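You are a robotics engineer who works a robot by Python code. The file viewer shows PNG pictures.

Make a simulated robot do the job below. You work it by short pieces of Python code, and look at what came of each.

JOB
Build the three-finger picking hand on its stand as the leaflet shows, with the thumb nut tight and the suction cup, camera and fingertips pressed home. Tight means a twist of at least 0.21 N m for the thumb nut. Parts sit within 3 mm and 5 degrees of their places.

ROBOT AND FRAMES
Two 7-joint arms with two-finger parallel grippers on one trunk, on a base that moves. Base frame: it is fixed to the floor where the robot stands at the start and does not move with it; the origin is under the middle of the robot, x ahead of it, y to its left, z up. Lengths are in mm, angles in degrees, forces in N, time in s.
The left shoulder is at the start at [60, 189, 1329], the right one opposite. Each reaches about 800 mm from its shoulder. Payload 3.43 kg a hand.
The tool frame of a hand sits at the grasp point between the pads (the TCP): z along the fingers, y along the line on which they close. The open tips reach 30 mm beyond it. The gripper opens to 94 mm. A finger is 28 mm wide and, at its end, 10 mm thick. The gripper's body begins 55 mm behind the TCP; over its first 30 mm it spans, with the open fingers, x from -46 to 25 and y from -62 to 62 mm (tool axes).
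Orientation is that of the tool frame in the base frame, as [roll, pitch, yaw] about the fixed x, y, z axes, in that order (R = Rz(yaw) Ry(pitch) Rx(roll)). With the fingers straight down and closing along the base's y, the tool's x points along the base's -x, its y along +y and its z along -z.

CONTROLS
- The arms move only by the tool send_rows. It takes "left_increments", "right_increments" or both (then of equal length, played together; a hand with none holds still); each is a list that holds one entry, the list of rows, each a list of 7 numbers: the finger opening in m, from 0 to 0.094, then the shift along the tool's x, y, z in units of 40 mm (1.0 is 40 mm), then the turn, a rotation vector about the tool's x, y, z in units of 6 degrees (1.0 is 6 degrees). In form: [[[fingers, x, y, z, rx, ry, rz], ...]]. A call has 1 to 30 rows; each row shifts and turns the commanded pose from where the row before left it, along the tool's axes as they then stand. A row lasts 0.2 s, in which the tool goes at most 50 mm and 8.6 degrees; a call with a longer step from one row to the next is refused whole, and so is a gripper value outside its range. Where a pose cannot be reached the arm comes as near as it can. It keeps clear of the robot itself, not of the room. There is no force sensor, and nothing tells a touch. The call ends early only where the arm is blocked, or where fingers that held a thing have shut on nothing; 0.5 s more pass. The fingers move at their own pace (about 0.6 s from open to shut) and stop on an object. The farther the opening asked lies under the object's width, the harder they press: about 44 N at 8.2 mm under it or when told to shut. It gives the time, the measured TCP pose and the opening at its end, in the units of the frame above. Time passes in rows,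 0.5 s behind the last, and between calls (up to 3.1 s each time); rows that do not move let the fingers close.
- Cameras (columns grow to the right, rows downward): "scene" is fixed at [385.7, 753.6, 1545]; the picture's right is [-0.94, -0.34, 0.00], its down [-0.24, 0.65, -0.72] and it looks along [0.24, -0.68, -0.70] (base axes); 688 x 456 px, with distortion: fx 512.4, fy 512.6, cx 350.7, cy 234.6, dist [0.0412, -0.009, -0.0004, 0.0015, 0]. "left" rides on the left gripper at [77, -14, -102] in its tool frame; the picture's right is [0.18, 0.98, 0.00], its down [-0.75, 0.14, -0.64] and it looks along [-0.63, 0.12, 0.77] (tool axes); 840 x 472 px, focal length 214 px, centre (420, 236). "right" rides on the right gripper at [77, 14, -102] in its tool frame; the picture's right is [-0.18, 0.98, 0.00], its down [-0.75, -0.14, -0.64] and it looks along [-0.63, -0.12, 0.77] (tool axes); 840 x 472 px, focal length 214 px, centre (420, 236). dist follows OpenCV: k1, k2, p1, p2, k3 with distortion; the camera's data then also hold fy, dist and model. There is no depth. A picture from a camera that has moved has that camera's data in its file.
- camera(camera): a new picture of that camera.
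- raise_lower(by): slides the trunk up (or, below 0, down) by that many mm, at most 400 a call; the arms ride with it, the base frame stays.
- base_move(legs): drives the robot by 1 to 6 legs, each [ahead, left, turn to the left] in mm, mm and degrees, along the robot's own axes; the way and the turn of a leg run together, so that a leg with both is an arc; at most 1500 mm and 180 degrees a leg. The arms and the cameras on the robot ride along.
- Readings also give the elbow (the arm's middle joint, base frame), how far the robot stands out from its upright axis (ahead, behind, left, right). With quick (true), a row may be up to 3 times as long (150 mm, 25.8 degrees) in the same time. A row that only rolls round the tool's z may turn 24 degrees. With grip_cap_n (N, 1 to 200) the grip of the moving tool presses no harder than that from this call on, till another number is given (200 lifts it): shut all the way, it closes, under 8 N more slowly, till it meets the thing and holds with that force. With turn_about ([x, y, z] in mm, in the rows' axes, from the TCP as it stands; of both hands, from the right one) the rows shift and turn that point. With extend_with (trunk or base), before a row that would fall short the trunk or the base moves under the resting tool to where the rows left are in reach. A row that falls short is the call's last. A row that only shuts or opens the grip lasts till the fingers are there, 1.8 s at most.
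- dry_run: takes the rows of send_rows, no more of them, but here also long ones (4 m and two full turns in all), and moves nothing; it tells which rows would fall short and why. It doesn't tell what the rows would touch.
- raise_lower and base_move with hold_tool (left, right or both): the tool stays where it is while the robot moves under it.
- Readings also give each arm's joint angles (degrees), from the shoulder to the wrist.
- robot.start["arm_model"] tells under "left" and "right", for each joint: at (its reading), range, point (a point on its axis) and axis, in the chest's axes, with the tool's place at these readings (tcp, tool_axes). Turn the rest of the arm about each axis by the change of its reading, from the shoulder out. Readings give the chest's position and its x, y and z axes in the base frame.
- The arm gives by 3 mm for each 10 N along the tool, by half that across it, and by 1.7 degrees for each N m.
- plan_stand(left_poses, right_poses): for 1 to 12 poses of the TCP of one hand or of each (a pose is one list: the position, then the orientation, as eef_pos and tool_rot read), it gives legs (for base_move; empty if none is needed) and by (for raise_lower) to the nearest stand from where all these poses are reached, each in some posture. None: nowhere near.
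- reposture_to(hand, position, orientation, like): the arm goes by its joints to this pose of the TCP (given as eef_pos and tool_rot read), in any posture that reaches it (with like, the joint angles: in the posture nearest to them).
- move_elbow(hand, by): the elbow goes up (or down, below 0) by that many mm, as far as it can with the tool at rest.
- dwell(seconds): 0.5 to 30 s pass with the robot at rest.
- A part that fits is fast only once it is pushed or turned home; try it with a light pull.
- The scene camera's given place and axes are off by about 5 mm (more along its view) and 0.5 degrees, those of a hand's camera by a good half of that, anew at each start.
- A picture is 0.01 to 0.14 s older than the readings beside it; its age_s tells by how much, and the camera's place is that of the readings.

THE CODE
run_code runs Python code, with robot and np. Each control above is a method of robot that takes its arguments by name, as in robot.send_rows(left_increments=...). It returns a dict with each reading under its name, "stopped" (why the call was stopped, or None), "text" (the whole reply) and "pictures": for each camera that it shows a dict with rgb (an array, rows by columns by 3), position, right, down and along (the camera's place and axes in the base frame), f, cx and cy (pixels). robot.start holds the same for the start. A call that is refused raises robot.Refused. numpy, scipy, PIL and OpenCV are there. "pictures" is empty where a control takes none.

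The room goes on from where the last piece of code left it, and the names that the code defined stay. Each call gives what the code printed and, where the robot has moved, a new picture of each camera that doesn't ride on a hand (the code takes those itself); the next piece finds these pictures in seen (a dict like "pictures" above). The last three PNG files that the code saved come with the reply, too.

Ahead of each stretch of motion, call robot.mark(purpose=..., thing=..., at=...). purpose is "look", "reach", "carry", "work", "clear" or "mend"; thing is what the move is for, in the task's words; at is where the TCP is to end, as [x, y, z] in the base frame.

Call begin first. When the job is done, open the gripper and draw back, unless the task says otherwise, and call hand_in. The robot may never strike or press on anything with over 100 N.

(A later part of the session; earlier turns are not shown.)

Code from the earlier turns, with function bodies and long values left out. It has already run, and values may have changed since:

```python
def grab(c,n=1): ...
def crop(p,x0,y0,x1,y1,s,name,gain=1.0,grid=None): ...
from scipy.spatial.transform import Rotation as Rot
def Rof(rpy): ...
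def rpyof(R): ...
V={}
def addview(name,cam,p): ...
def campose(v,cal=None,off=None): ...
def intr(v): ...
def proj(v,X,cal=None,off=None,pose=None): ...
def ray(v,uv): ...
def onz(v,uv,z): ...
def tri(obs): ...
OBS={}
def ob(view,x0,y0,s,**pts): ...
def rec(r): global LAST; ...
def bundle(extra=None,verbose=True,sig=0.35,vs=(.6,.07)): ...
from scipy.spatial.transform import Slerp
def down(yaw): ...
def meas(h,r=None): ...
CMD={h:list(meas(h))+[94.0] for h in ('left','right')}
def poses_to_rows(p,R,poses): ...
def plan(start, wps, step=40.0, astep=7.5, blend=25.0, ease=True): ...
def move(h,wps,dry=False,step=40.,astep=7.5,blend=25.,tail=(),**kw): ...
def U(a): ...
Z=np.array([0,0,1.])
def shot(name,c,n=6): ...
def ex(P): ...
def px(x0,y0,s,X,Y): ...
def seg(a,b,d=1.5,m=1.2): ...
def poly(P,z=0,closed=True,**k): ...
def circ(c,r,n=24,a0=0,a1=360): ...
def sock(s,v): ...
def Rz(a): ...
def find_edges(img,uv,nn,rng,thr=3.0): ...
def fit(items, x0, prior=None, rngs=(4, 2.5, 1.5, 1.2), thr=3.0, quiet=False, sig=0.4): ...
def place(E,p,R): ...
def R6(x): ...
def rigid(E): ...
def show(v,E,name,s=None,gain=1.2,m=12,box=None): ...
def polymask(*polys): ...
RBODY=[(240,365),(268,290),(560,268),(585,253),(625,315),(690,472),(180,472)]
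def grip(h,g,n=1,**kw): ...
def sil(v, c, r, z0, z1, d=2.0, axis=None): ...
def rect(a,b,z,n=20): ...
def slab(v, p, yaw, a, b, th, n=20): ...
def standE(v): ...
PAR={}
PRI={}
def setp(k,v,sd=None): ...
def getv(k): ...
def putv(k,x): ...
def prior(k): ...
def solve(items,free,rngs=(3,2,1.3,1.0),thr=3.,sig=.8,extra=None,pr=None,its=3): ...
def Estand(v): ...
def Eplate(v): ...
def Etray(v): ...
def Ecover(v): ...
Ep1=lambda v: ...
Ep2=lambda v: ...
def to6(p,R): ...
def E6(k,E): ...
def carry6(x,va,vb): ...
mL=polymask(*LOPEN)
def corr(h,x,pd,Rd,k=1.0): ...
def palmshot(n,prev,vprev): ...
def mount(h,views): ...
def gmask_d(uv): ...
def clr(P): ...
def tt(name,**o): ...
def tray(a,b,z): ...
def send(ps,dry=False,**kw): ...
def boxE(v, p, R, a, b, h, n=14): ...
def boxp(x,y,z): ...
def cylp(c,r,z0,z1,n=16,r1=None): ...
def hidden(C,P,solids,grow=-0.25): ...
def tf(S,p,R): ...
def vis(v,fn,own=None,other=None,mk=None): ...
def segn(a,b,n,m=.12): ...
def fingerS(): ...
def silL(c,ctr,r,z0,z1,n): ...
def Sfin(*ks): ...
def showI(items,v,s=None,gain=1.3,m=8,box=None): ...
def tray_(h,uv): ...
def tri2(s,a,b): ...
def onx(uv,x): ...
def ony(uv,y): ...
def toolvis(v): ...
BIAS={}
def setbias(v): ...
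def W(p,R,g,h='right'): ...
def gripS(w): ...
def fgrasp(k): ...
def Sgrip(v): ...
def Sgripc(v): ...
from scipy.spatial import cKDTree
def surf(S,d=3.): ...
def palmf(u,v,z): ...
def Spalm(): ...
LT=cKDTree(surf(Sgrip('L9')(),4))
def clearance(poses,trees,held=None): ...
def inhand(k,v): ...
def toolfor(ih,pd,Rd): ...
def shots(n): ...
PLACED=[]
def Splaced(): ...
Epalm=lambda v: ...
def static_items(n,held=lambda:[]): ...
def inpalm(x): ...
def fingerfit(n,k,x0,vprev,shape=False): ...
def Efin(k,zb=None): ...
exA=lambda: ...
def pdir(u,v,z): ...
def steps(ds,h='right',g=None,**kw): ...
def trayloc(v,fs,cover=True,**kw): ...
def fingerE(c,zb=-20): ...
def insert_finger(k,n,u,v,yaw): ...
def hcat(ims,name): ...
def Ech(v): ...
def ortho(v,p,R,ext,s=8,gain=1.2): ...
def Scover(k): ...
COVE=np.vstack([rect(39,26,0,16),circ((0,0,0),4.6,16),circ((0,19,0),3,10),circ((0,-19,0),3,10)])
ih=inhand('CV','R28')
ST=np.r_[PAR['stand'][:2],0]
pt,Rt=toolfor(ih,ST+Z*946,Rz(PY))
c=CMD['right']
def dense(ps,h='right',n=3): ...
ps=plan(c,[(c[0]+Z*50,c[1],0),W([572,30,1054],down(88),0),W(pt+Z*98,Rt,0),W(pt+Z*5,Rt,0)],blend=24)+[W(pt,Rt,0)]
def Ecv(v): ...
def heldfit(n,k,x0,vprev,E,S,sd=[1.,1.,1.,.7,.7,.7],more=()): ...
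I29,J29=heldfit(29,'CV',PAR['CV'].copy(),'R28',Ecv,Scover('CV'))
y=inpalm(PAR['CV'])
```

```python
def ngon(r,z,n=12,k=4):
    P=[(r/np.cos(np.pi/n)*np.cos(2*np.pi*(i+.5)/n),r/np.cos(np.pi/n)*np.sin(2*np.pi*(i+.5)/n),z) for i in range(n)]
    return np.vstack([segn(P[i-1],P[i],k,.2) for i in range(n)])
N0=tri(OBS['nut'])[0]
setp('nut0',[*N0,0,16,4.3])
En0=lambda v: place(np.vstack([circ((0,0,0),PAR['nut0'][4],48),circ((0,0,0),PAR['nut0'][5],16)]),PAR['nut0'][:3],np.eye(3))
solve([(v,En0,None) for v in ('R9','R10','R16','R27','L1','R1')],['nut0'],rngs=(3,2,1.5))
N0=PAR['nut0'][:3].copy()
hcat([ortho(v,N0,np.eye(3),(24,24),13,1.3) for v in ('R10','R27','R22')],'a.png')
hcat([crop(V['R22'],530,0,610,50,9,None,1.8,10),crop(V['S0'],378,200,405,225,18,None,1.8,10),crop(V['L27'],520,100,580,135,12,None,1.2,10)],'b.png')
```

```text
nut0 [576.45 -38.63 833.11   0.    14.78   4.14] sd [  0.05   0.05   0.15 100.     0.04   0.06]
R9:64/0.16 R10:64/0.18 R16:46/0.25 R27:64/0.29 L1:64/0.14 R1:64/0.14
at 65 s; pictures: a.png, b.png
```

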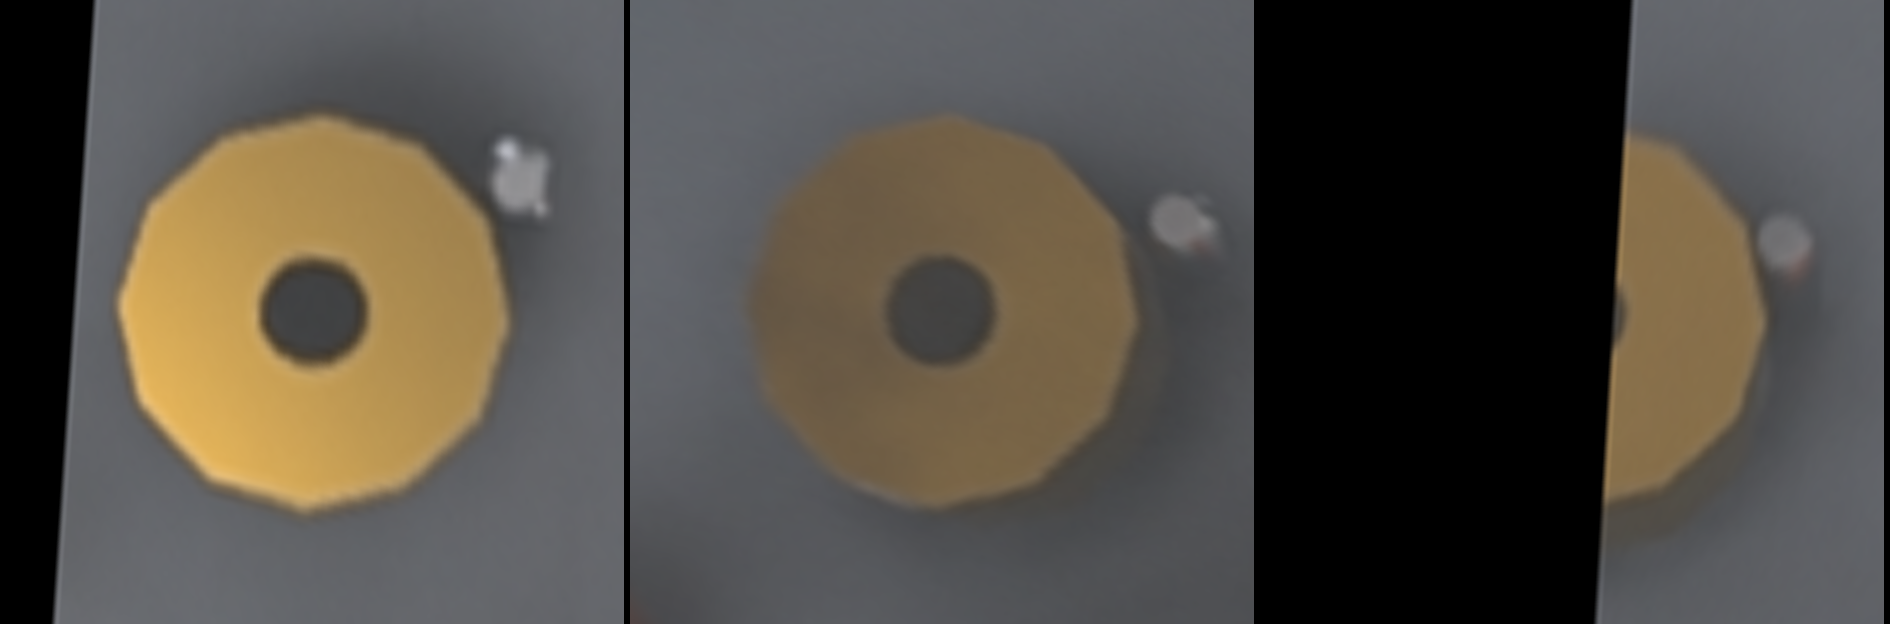

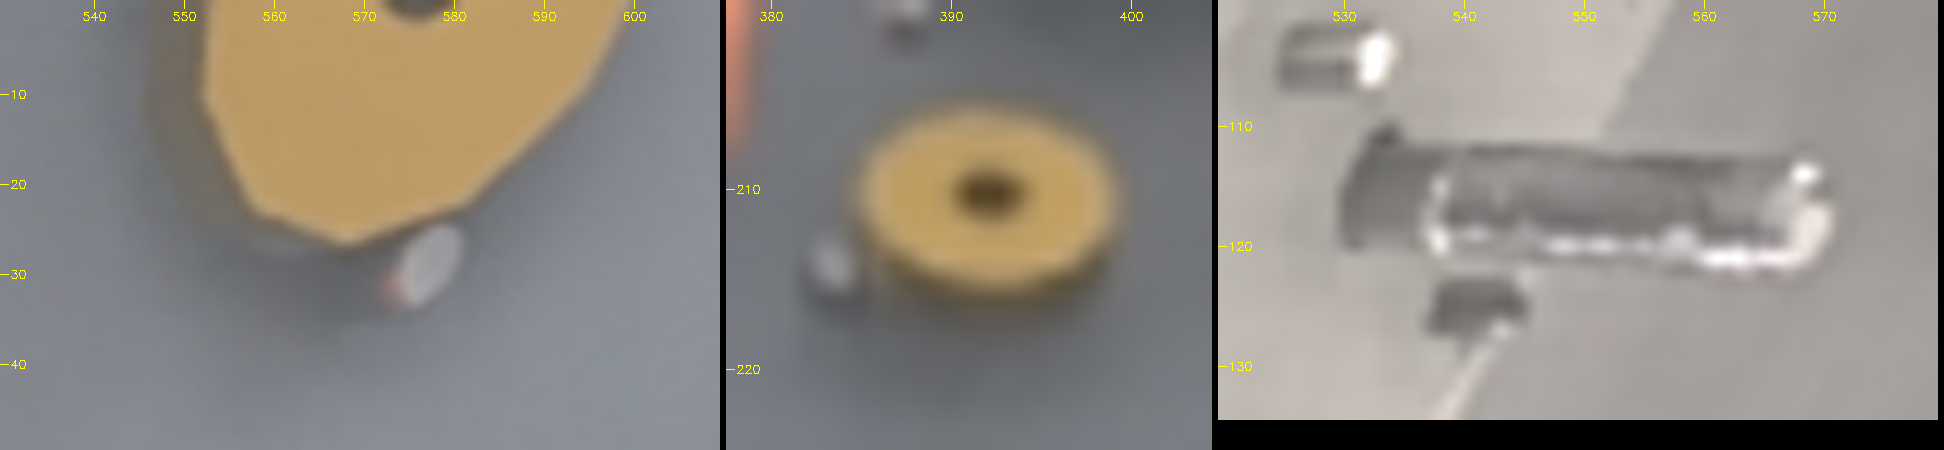

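```python
X,e=tri({'R32':(422.7,240.3),'L27':(568.4,117.8),'R30':px(380,180,10,394,314)}); print('rod top',X,e); ROD=X.copy()
setp('nut0',[*N0,12.3,14.5,4.15])
En0=lambda v: place(np.vstack([ngon(PAR['nut0'][4],0),circ((0,0,0),PAR['nut0'][5],16)]),PAR['nut0'][:3],Rz(PAR['nut0'][3]))
solve([(v,En0,None) for v in ('R9','R10','R16','R27','L1')],['nut0'],rngs=(1.5,1))
for d in (6,8,10): print(d,np.linalg.norm((onz('R22',px(530,0,9,143,110),N0[2]-d)-N0)[:2]))
# fingertips: a cylinder with a dome
def sphere_sil(c,ctr,r,n=24):
    w=c-ctr; D=np.linalg.norm(w); w=w/D; a=np.cross(w,[0,0,1.]); a/=np.linalg.norm(a); b=np.cross(a,w)
    t=np.linspace(0,2*np.pi,n,endpoint=False)[:,None]; rr=r*np.sqrt(1-(r/D)**2)
    return np.c_[ctr+w*r*r/D+rr*(np.cos(t)*a+np.sin(t)*b),-np.sin(t)*a+np.cos(t)*b]
def orange(v):
    a=V[v]['rgb']; return (a[...,0]-a[...,2]>35)&(a[...,0]-a[...,1]>0.62*(a[...,0]-a[...,2]))
hcat([crop(V['R10'],35,0,145,60,9,None,1.4,10),crop(V['R9'],140,0,215,55,9,None,1.4,10)],'a.png')
for n,o in (('t1',dict(R1=(1072,805),S0=(496,695),L1=(1218,365))),('t2',dict(R1=(954,370),S0=(845,745),L0=(742,258))),('t3',dict(R1=(328,638),S0=(924,372),L0=(276,236)))): tt(n,**o)
hcat([crop(V['R10'],70,105,190,175,8,None,1.4,10),crop(V['R27'],525,195,605,270,8,None,1.4,10)],'b.png')
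```

```text
rod top [575.41 160.09 934.71] [-0.72 -0.49  1.05 -0.82  0.48 -0.73]
nut0 [576.48 -38.62 833.22  12.34  14.61   4.16] sd [0.05 0.05 0.16 1.22 0.04 0.06]
R9:64/0.10 R10:64/0.13 R16:47/0.24 R27:64/0.13 L1:64/0.10
6 16.276567075310126
8 15.440666988199187
10 14.607145522559128
t1 [620.42 -53.09 832.47] tray [19.87 73.05 13.72] 0.2
t2 [537.57 -65.56 831.37] tray [-63.87  70.59  12.61] 0.1
t3 [ 556.93 -213.58  831.68] tray [-62.38 -78.69  12.92] 0.1
at 65 s; pictures: a.png, b.png
```

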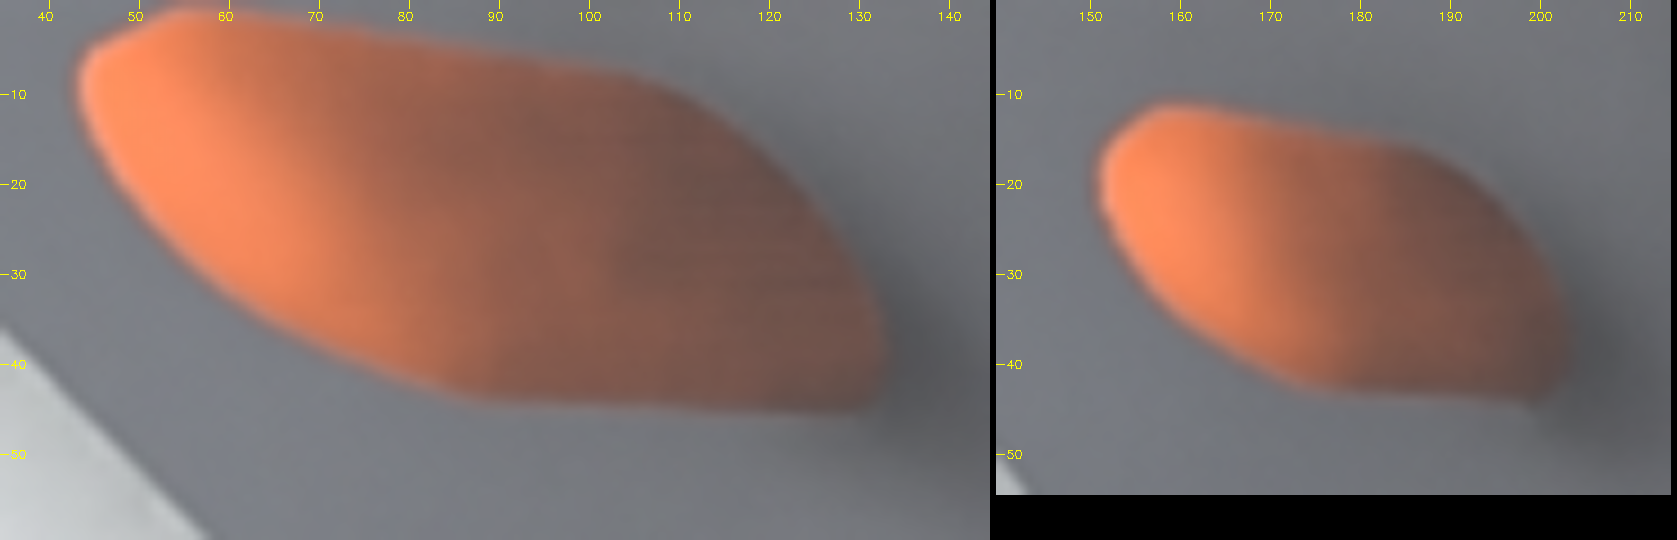

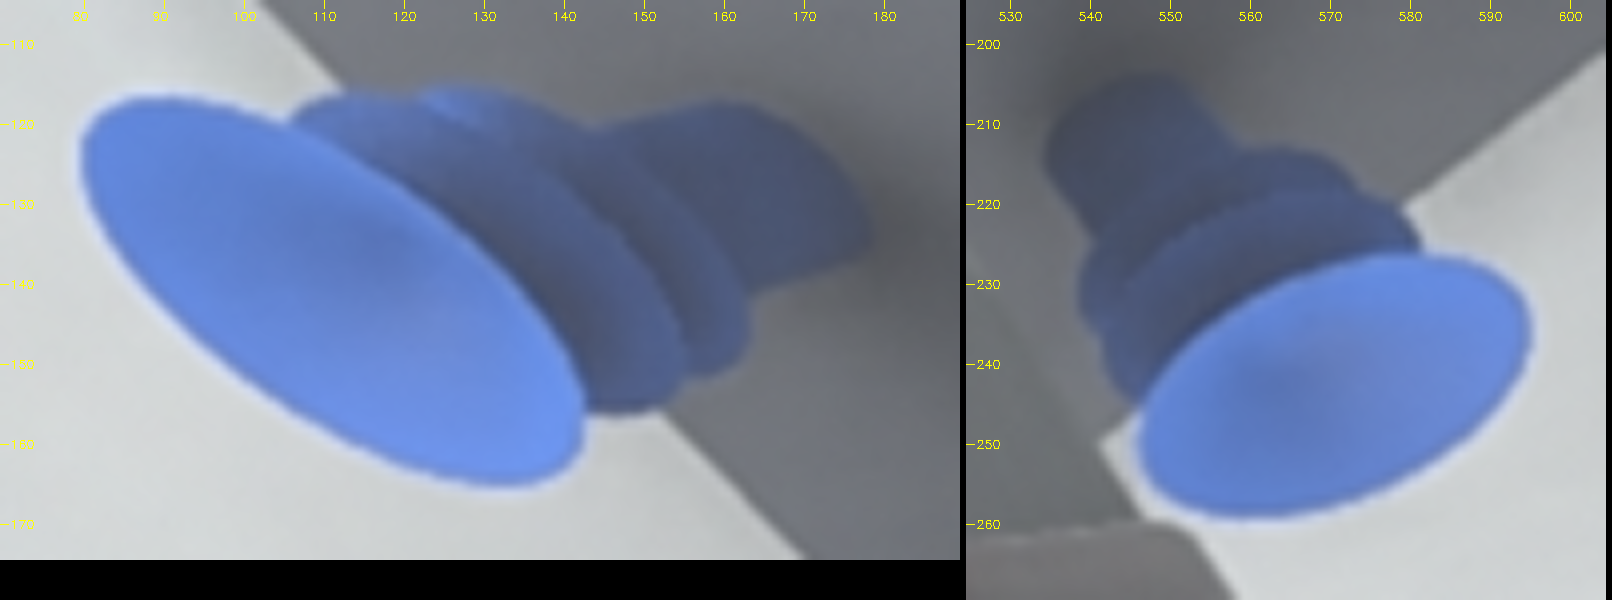

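```python
PLACED.append(Scover('CV'))
TIPS={'t1':np.array([620.4,-53.1]),'t2':np.array([537.6,-65.6]),'t3':np.array([556.9,-213.6])}
Stips=lambda: [cylp(p,9,819,848) for p in TIPS.values()]
robot.mark(purpose='clear',thing='cover',at=(CMD['right'][0]+Z*120).tolist())
grip('right',62)
c=CMD['right']; BIAS['right']=(np.array([0.2,-.6,2.0]),Rot.from_rotvec(np.radians([0,.15,-.15])).as_matrix())
N0=PAR['nut0'][:3].copy(); g=np.r_[N0[:2],856.7]; Rg=down(192.3)
ps=plan(c,[(c[0]+Z*45,c[1],62),W(ST+Z*1056,down(108),56),W([576,60,1050],down(130),48),W(g+Z*70,down(186),44),W(g+Z*36,Rg,44),W(g+Z*12,Rg,44)],blend=24,astep=8.2)
clearance(dense(ps,n=2),{'F':cKDTree(surf(Splaced()[:-1])),'tips':cKDTree(surf(Stips())),'left':LT})
robot.mark(purpose='reach',thing='thumb nut',at=g.tolist())
send({'right':ps})
shots(33)
I=[vis('R33',En0,None,Sgripc('R33')),vis('R33',Etray,None,lambda:Sgripc('R33')()+Stips(),polymask(RBODY))]
solve(I,['v:R33'],rngs=(4,2.5,1.5,1)); setbias('R33'); print(Rg.T@(toolvis('R33')[0]-g),rpyof(toolvis('R33')[1]))
crop(V['R33'],0,0,840,472,2,'right.png',1.3); crop(V['L33'],440,0,840,260,4,'left.png',1.1);
```

```text
right rows 1 t 65.6 pos [575.3 159.5 926.5] rot [-179.8, 0.2, 97.4] w 61.7 | meas-cmd [ 0.24 -1.25  0.67] [ 0.19  0.09 -0.25] stopped None chest [252.5, 102.0, 1328.9]
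F [10 12 23 36 38 37 35 38 27 23 22 20 17 15 16 21 24 28 33 38 43 49 55 61 67 74 77 78 76 75 75 75]
tips [203 205 210 216 226 235 243 252 243 234 220 208 198 188 176 164 153 143 132 121 111 100  89  79  68  58  47  36  24  17  17  17]
left [ 57  61  69  77  84  86  93 102 116 129 143 158 170 181 188 195 200 205 211 217 223 230 237 241 245 249 251 253 253 253 253 253]
right rows 16 t 69.5 pos [576.  -38.9 869.9] rot [-180.0, 0.1, -167.4] w 44.1 | meas-cmd [-0.28 -0.88  3.2 ] [0.02 0.05 0.15] stopped None chest [252.4, 100.7, 1328.9]
v:R33 [ 0.91 -1.26  0.72  0.04  0.14  0.05] sd [0.19 0.21 0.21 0.07 0.06 0.04]
R33:62/0.06 R33:60/0.18
bias [ 1.72 -0.76  3.12] [-0.08  0.05  0.06]
[ -1.46  -0.48 -13.12] [-179.9     0.08 -167.49]
at 69 s; pictures: scene, right.png, left.png
```

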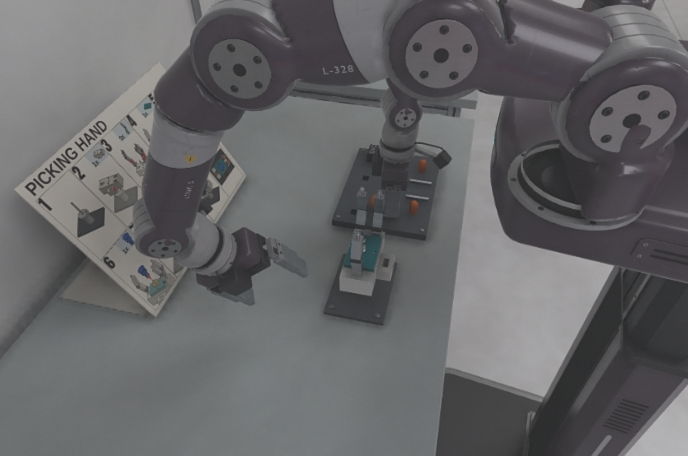

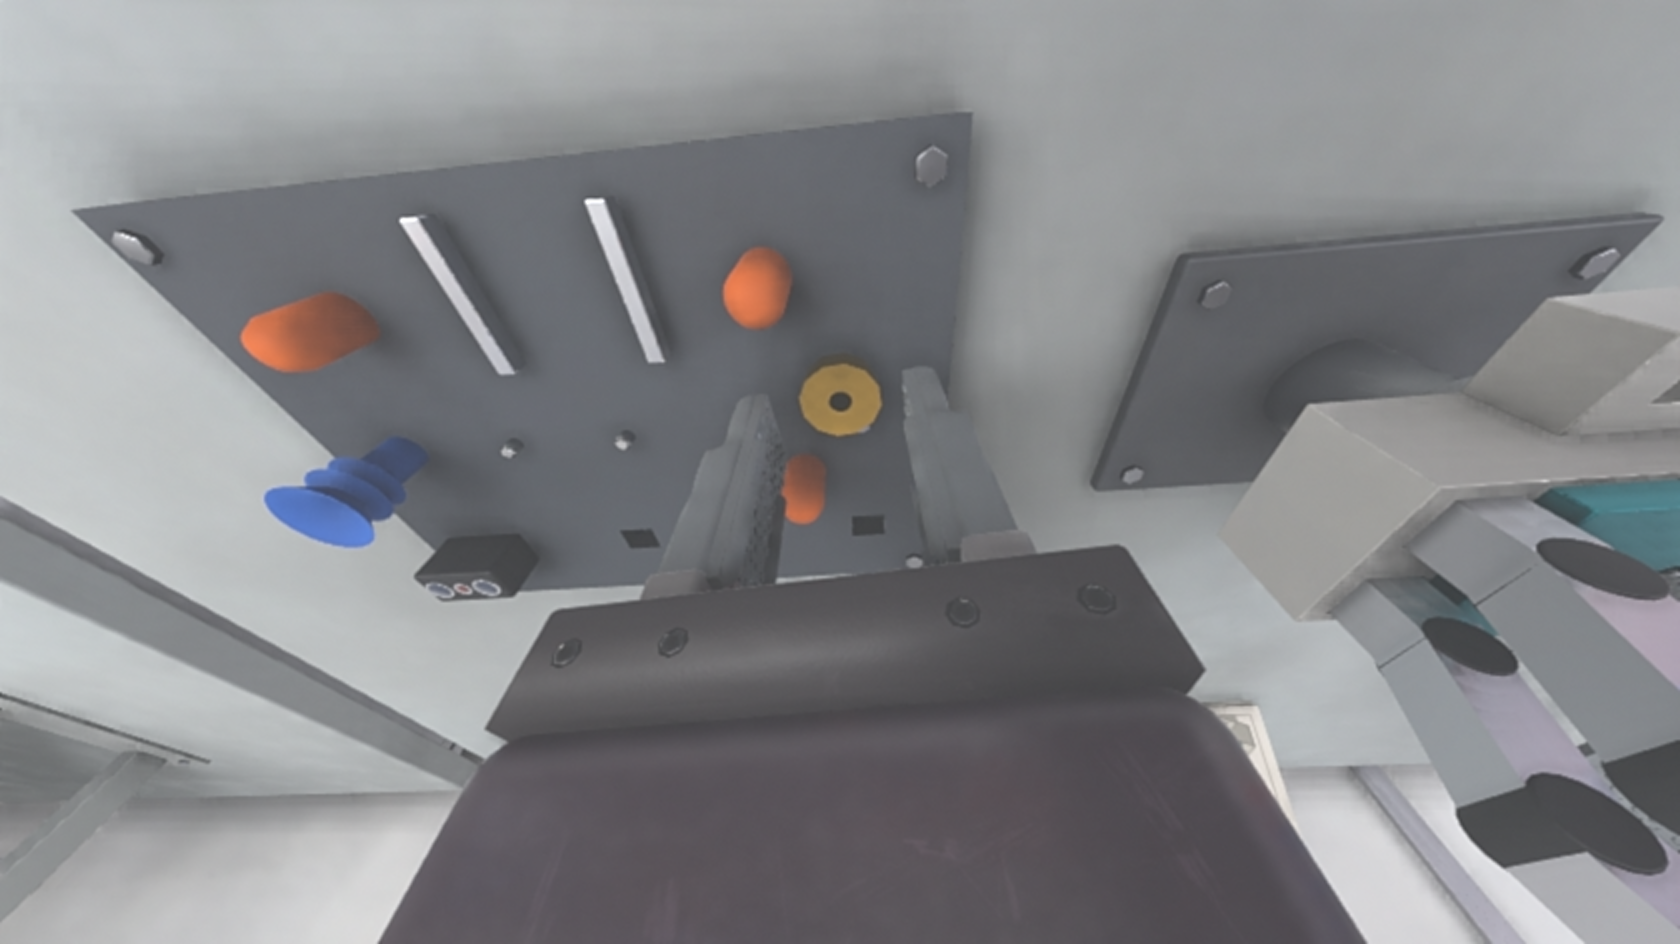

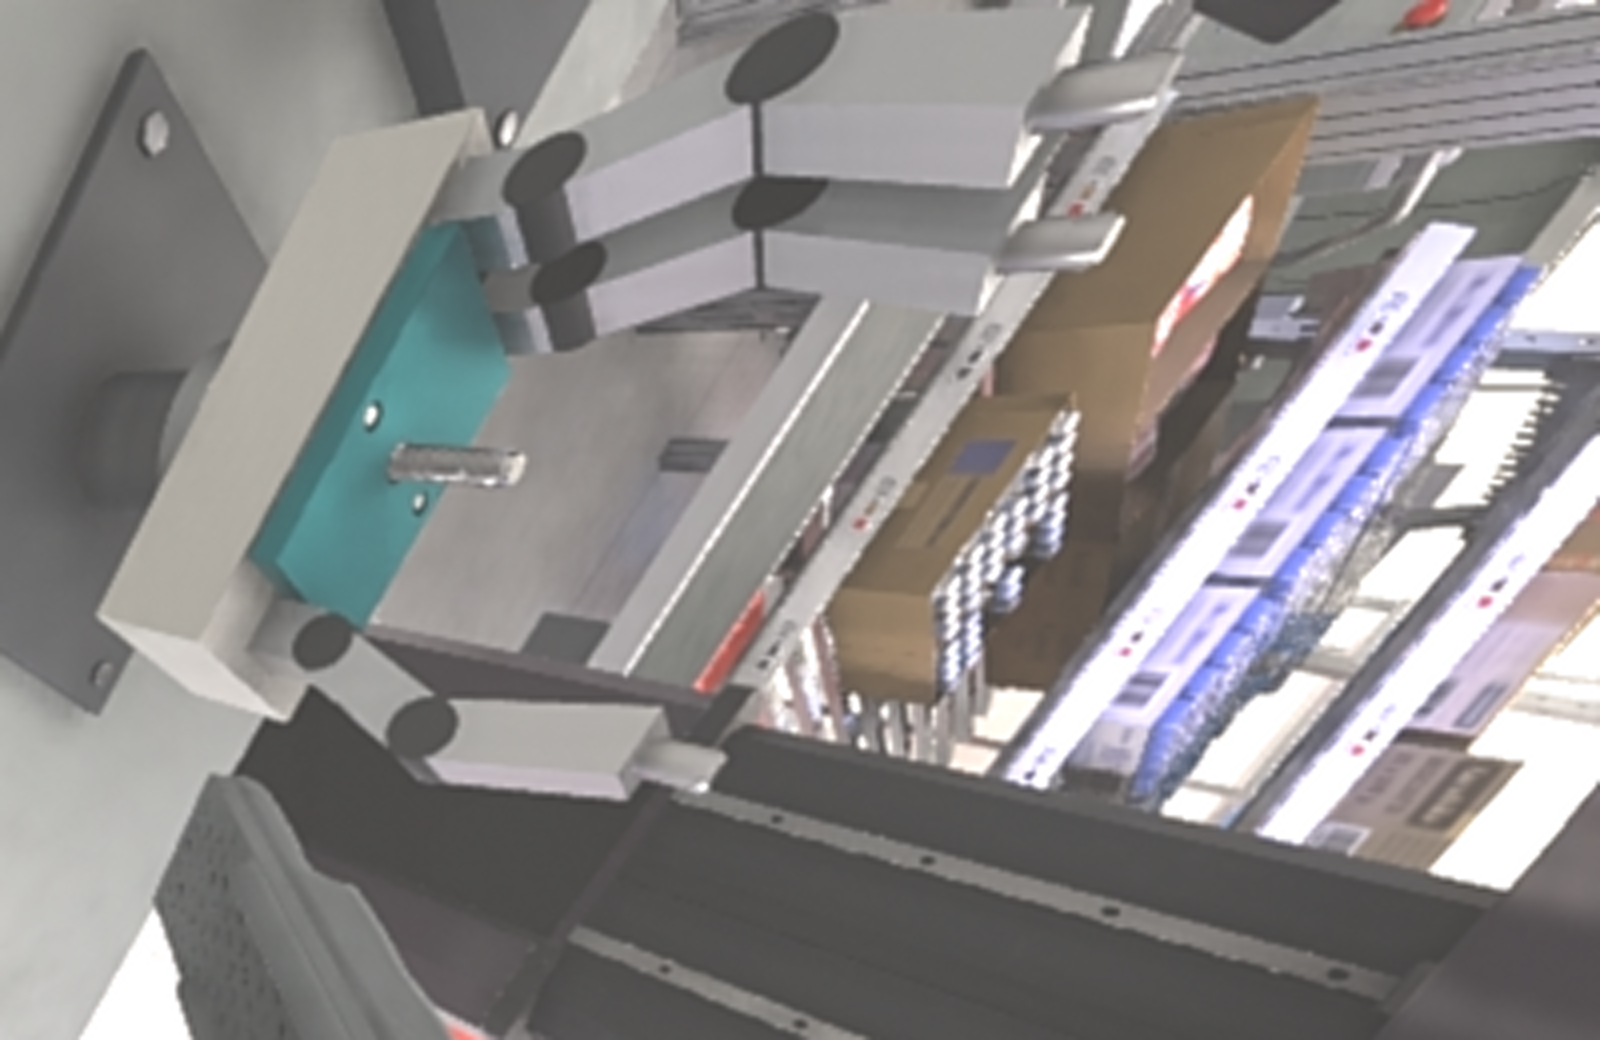

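```python
def fit_asm(n,views=('L','S'),quiet=False,others=lambda:[]):
    I=[]
    for k in 'ABC':
        y=inpalm(PAR[k]); u,v,w={'A':(48,0,0),'B':(-48,15,180),'C':(-48,-15,180)}[k]
        PRI[k]=(np.r_[palmf(u,v,.1),0,0,(PAR['palm'][3]+w+180)%360-180],np.array([.4,.4,.3,2.5,2.5,1.]))
    PRI['CV']=(np.r_[palmf(0,0,8),0,0,PAR['palm'][3]],np.array([.4,.4,.4,.4,.4,1]))
    free=['A','B','C','CV','palm']; PRI['palm']=(np.array([574.6,159.6,898.35,97.3]),np.array([.4,.4,.15,.8]))
    for c in views:
        v=f'{c}{n}'; m={'L':mL,'R':polymask(RBODY),'S':None}[c]; G=lambda:Sgripc(f'R{n}')()+others()
        if c=='S': G=lambda:Sgrip(f'R{n}')()+others()
        own=lambda:Splaced()+Spalm()
        I+=[vis(v,Efin(k,0),own,G,m) for k in 'ABC']+[vis(v,Epalm,own,G,m),vis(v,Ecv,own,G,m),vis(v,Eplate,None,lambda G=G:G()+own(),m)]
        if c!='S': free.append('v:'+v)
    solve(I,free,rngs=(6,4,2.5,1.5,1.0),its=2,pr=['palm'])
    for k in 'ABC':
        y=inpalm(PAR[k]); print(k,y,'peg top',y[:3]+R6(y)@np.array([PAR['fs'][4],0,PAR['fs'][9]]))
    print('CV',inpalm(PAR['CV']))
    return I
for k,s in (('A',1.8),('B',-1.5),('C',-1.5)): PAR[k][3]=s
I33=fit_asm(33,('L','S','R'))
hcat([showI(I33,'L33',5,1.1,10)],'a.png')
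```

```text
palm [574.54 159.74 898.41  97.39] sd [0.12 0.14 0.09 0.16]
L33:147/0.21 L33:104/0.20 L33:131/0.18 L33:81/0.12 L33:107/0.21 L33:87/0.05 S33:111/0.29 S33:129/0.29 S33:102/0.27 S33:128/0.20 S33:98/0.21 S33:92/0.09 R33:0/0.00 R33:64/0.25 R33:87/0.24 R33:59/0.41 R33:5/0.15 R33:80/0.18
A [47.96 -0.06  0.17 -0.32 -2.4  -0.47] peg top [ 52.97   0.43 101.53]
B [ -48.08   14.66    0.17   -0.1     2.66 -179.67] peg top [-52.63  14.78 101.55]
C [-48.14 -15.29   0.29   0.12   2.37 179.96] peg top [-53.2  -15.5  101.65]
CV [ 0.28  0.09  7.79 -0.27 -0.14 -0.39]
at 69 s; pictures: a.png
```

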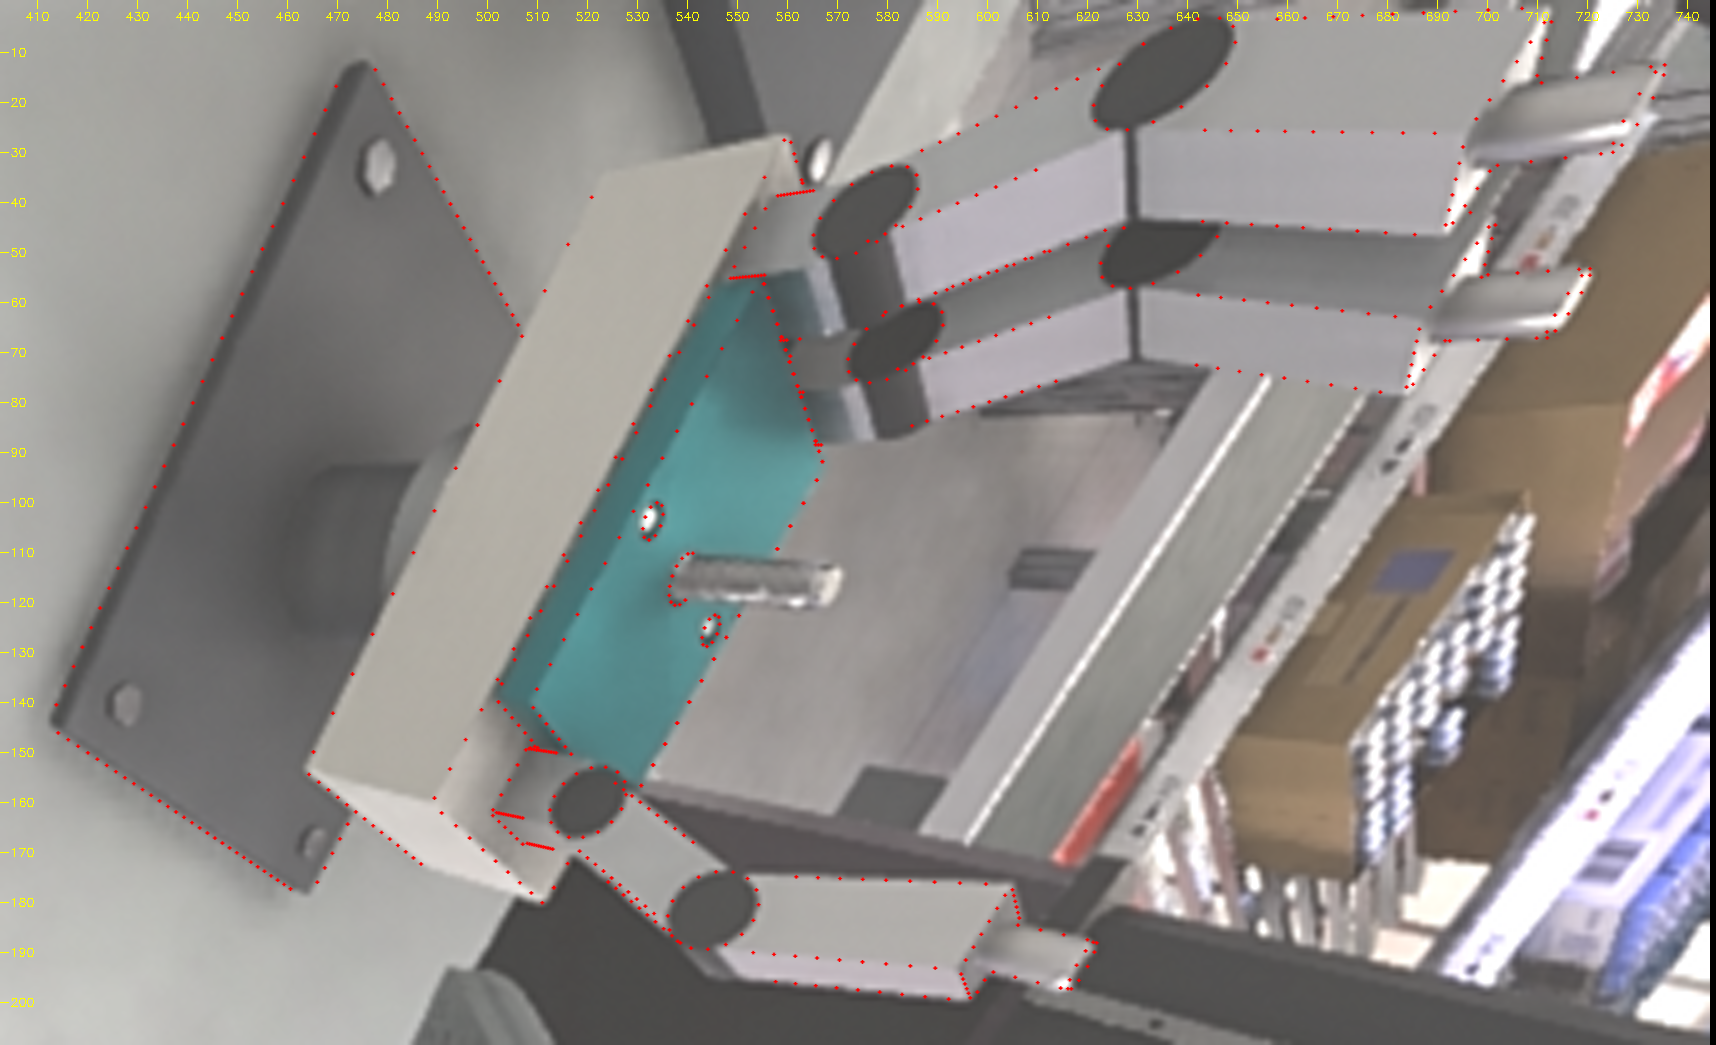

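```python
BIAS['right']=(BIAS['right'][0]+np.array([-.4,.2,-.5]),BIAS['right'][1])
send({'right':[W(g+Z*4,Rg,42),W(g,Rg,38)]})
grip('right',0,grip_cap_n=25)
shot('R34','right')
solve([vis('R34',Etray,None,lambda:Sgripc('R34')()+Stips(),polymask(RBODY))],['v:R34'],rngs=(4,2.5,1.5,1)); setbias('R34')
NH=10.
def Snut(): return tf([cylp((0,0),15,-NH,0,12)@Rz(15).T],PAR['N'][:3],R6(PAR['N']))
def Enut(v):
    x=PAR['N']; return place(np.vstack([ngon(14.55,0),ngon(14.55,-NH),circ((0,0,0),4.15,16)]),x[:3],R6(x))
setp('N',[*N0,0,0,12.3],[1.5,1.5,.5,.5,.5,1.5])
I=[vis('R34',Enut,Snut,Sgripc('R34'))]; solve(I,['N'],rngs=(2.5,1.5,1))
ih=inhand('N','R34'); print(ih[0],rpyof(ih[1]))
hcat([showI(I,'R34',10,1.3,20)],'a.png')
hcat([crop(V['L29'],620,0,840,330,3,None,1.5,20),crop(V['L32'],560,0,840,330,3,None,1.5,20)],'b.png')
```

```text
right rows 2 t 70.1 pos [574.8 -38.9 855.3] rot [-179.9, -0.1, -168.0] w 38.0 | meas-cmd [-0.35 -0.84  1.22] [-0.2   0.13 -0.24] stopped None chest [252.8, 100.6, 1328.9]
right rows 1 t 71.1 pos [575.4 -39.4 857.7] rot [-179.9, -0.2, -168.0] w 27.0 | meas-cmd [ 0.25 -1.34  3.62] [-0.22  0.23 -0.24] stopped None chest [252.5, 100.7, 1329.0]
v:R34 [ 0.8  -0.98 -0.09  0.04  0.12 -0.01] sd [0.28 0.27 0.23 0.07 0.06 0.06]
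R34:59/0.13
bias [ 1.48 -1.23  3.48] [-0.13  0.28 -0.27]
N [576.7  -38.82 833.23  -0.02  -0.02  12.72] sd [0.32 0.17 0.46 0.49 0.46 1.43]
R34:43/0.15
[-0.26  0.45 24.32] [179.97   0.26 179.26]
at 71 s; pictures: scene, a.png, b.png
```

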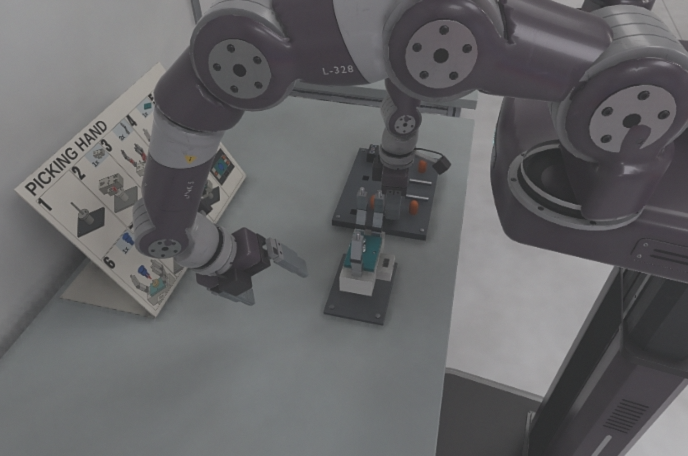

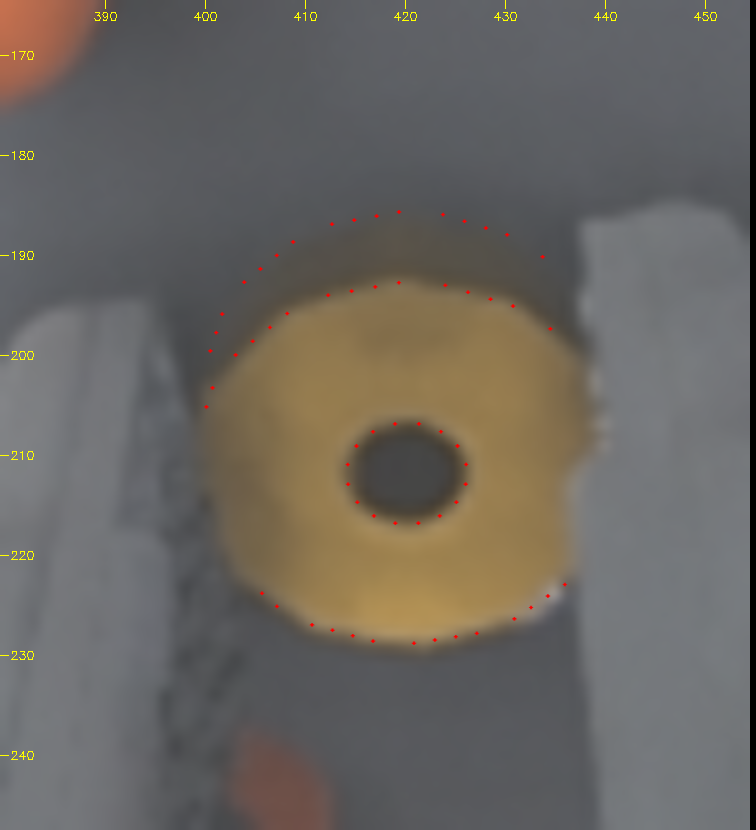

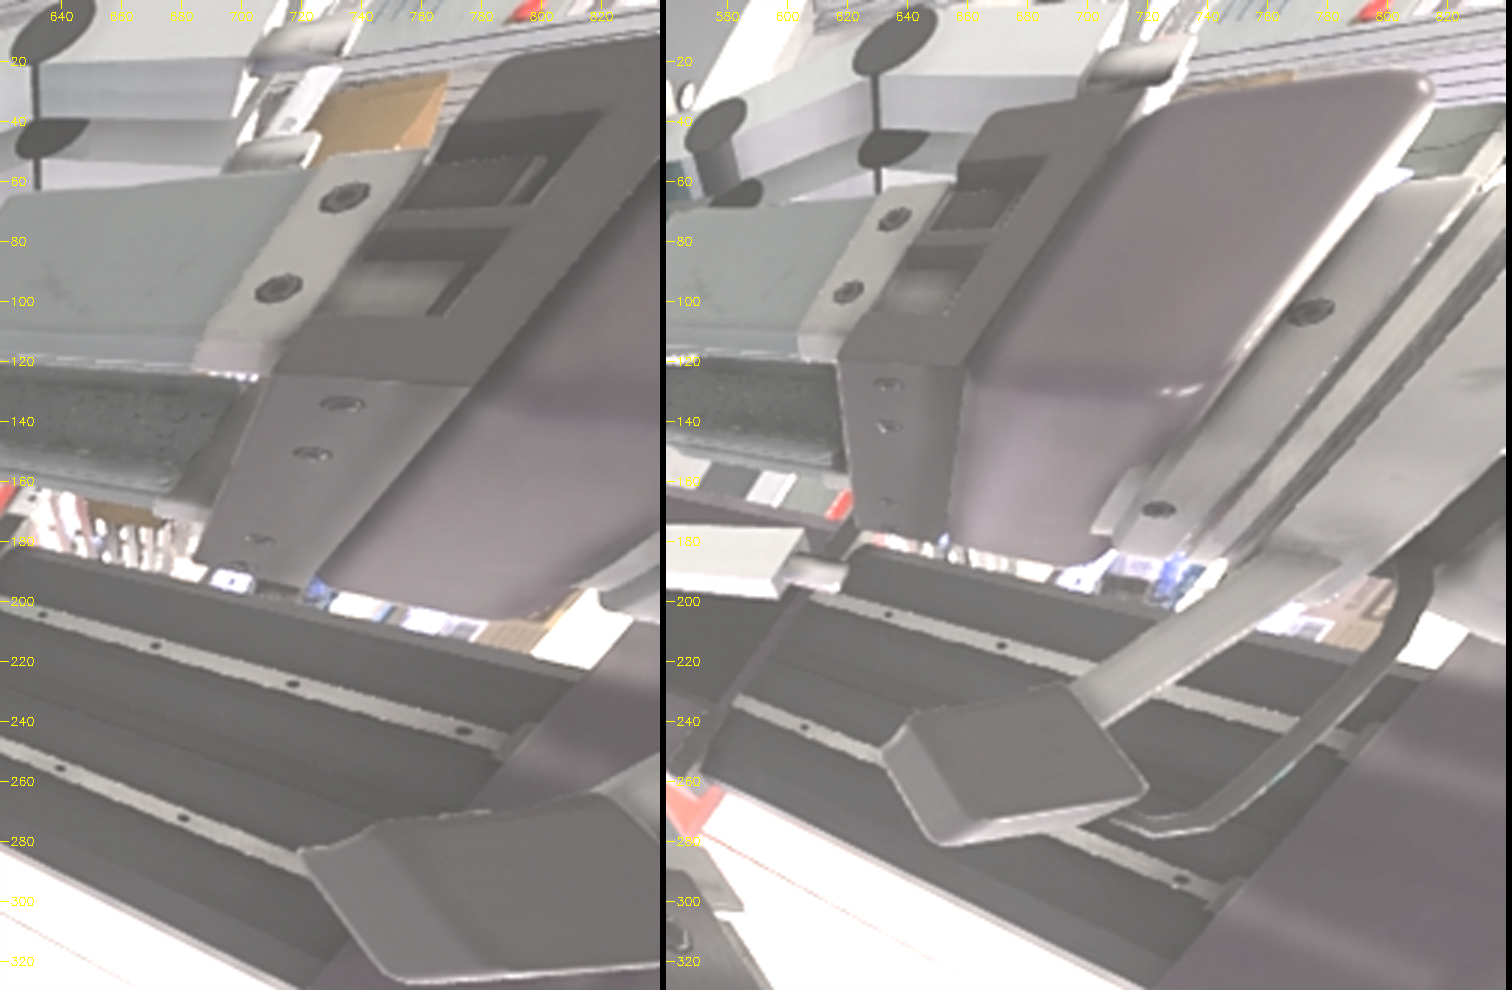

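```python
RODXY=np.array([574.95,160.0,0])
BIAS['right']=(np.array([0,.5,2.2]),np.eye(3))
Y0=385.; Rt=down(Y0); pt=RODXY+Z*948-Rt@ih[0]
c=CMD['right']
ps=plan(c,[(c[0]+Z*38,c[1],0),W([576,30,1030],down(270),0),W([575,100,1056],down(320),0),W(pt+Z*86,down(362),0),W(pt+Z*5,Rt,0)],blend=24,astep=8.4)+[W(pt,Rt,0)]
clearance(dense(ps,n=2),{'F':cKDTree(surf(Splaced()[:-1])),'tips':cKDTree(surf(Stips())),'left':LT},(tf([cylp((0,0),15,-10,0)],*ih),27))
robot.mark(purpose='carry',thing='thumb nut',at=(pt-Z*6).tolist())
send({'right':ps})
shots(35)
def static_items(n,held=lambda:[]):
    L,R_,S=f'L{n}',f'R{n}',f'S{n}'; I=[]
    for v,m in ((L,mL),(R_,polymask(RBODY))):
        oth=lambda: Sgripc(R_)()+held()+Splaced()
        I+=[vis(v,Epalm,Spalm,oth,m),vis(v,Eplate,None,lambda:oth()+Spalm(),m),vis(v,Ecv,Scover('CV'),lambda:Sgripc(R_)()+held()+Sfin('A','B','C')()+Spalm()[2:3]+sum([f() for f in PLACED[4:]],[]),m)]
    return I
I35,J35=heldfit(35,'N',PAR['N'].copy(),'R34',Enut,Snut,[.6,.6,.6,.7,.7,1])
hcat([showI(J35,'L35',8,1.2,25),showI(J35+I35,'R35',4,1.3,10)],'a.png')
```

```text
F [79 79 78 78 73 70 67 65 63 61 60 59 60 62 62 59 57 56 56 55 54 53 49 46 41 36 30 24 20 18 15 14 15 17 18 19 20 20 21 23 26 28 27 27 26 26 22 21 18 15 15 15 15
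 15]
tips [ 18  18  18  19  24  32  40  49  56  65  73  80  88  95 102 110 118 125 133 141 148 154 160 166 171 177 181 186 191 196 200 205 209 213 216 220 224 227 231
 235 239 244 245 247 244 242 234 226 219 213 210 207 206 205]
left [253 253 253 252 249 246 243 241 239 238 238 237 235 233 232 232 232 232 233 232 230 225 220 214 208 202 196 190 185 180 175 170 166 162 157 154 150 146 141
 136 129 123 117 111 107 102  97  94  93  93  92  92  91  91]
right rows 27 t 78.0 pos [574.8 159.4 973.3] rot [-180.0, 0.0, 25.0] w 27.1 | meas-cmd [-0.19 -0.61  3.18] [ 0.  0. -0.] stopped None chest [250.6, 102.3, 1325.6]
L35:60/0.12 L35:87/0.05 L35:108/0.23 R35:45/0.24 R35:49/0.09 R35:60/0.19
pred [ -0.67   0.89  50.91   0.26   0.03 108.31]
N [ 573.44  158.93  948.65   -0.04    0.19 -154.09] sd [0.24 0.18 0.2  0.54 0.47 0.97]
palm [574.49 159.55 898.36  97.31] sd [0.15 0.17 0.13 0.18]
L35:61/0.12 L35:87/0.05 L35:92/0.16 R35:44/0.21 R35:49/0.08 R35:63/0.19 L35:58/0.20 R35:55/0.21
in palm [ -0.48   1.11  50.29   0.19   0.01 108.6 ] off rod [ -0.91   1.52 948.65]
bias [-1.23 -0.57  3.46] [ 0.02  0.01 -0.05]
at 78 s; pictures: scene, a.png
```

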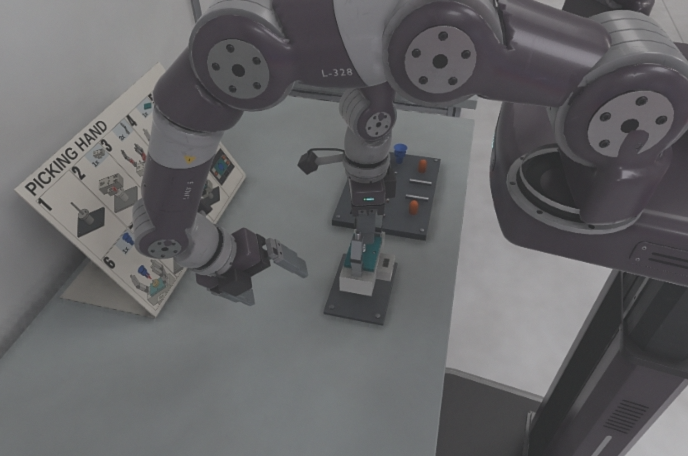

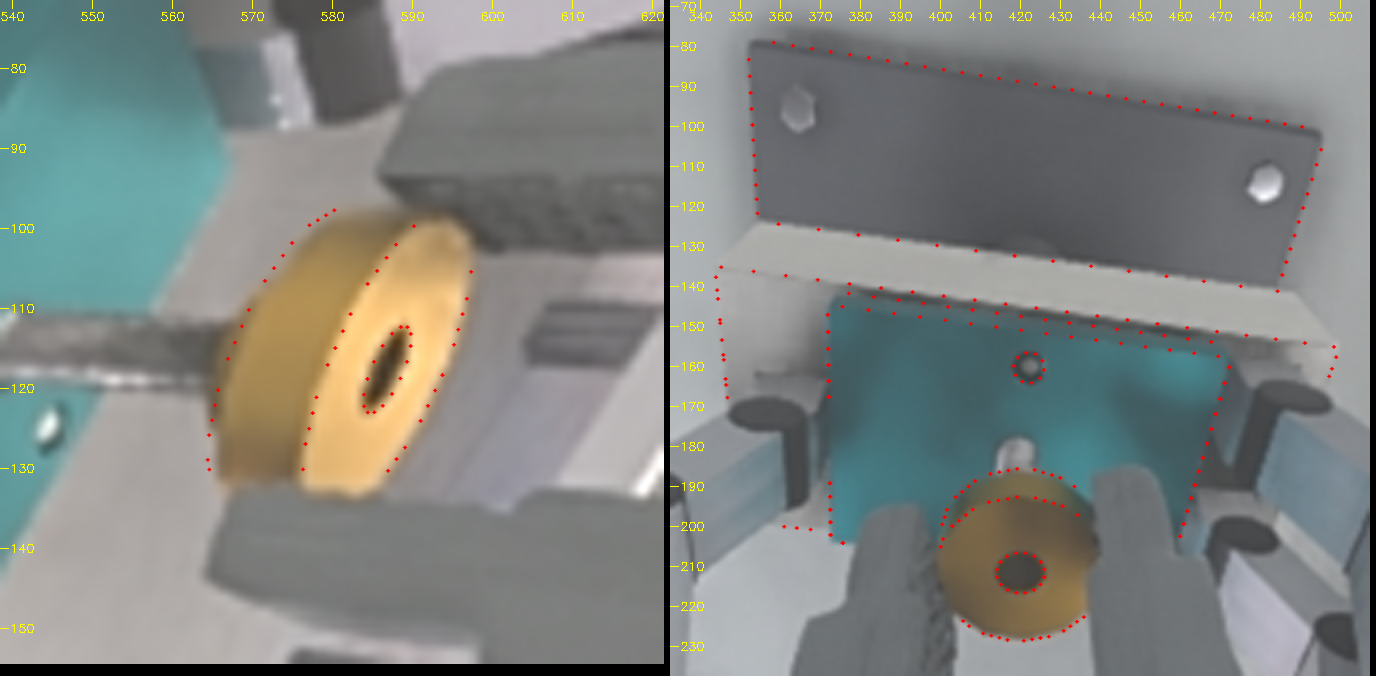

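```python
NH=9.
def wsteps(ds,h='right',g=None,**kw):
    c=CMD[h]; return send({h:[(c[0]+np.array(d,float),c[1],c[2] if g is None else g) for d in ds]},**kw)
wsteps([(1.2,.8,-2),(1.2,.8,-4)])
shots(36)
I,J=heldfit(36,'N',PAR['N'].copy(),'R35',Enut,Snut,[.6,.6,.6,.7,.7,1])
setp('rod',[574.8,159.9,4.])
Erod=lambda v: sil(v,PAR['rod'][:2],PAR['rod'][2],908,928,-14)
K=[vis(v,Erod,None,lambda:Snut()+Sgripc('R36')()) for v in ('L36','R36')]+[vis(v,Erod,None,lambda:Snut()+Sgripc('R35')()) for v in ('L35','R35')]
solve(K,['rod'],rngs=(1.5,1))
hcat([showI(J+K,'L36',10,1.2,10),showI(J+K,'R36',10,1.3,10)],'a.png')
```

```text
right rows 2 t 78.8 pos [576.6 161.  969.1] rot [-180.0, 0.1, 25.0] w 27.1 | meas-cmd [0.41 0.19 2.98] [-0.04  0.09 -0.  ] stopped None chest [250.9, 102.4, 1325.6]
L36:60/0.14 L36:87/0.05 L36:108/0.23 R36:42/0.24 R36:50/0.14 R36:57/0.22
pred [  0.73  -0.23  46.57   0.31   0.07 108.56]
N [ 574.42  160.26  944.34   -0.14    0.36 -153.82] sd [0.23 0.18 0.19 0.54 0.47 0.96]
palm [574.45 159.58 898.38  97.5 ] sd [0.15 0.17 0.13 0.19]
L36:61/0.08 L36:87/0.05 L36:96/0.18 R36:42/0.20 R36:50/0.11 R36:58/0.21 L36:59/0.11 R36:54/0.16
in palm [  0.68  -0.06  45.96   0.37   0.09 108.69] off rod [  0.28   0.39 944.34]
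bias [-1.17  0.06  3.67] [-0.06  0.13 -0.07]
rod [593.46 172.91   3.37] sd [80.8  57.98  1.55]
L36:24/0.27 R36:0/0.00 L35:23/0.23 R35:0/0.00
at 79 s; pictures: scene, a.png
```

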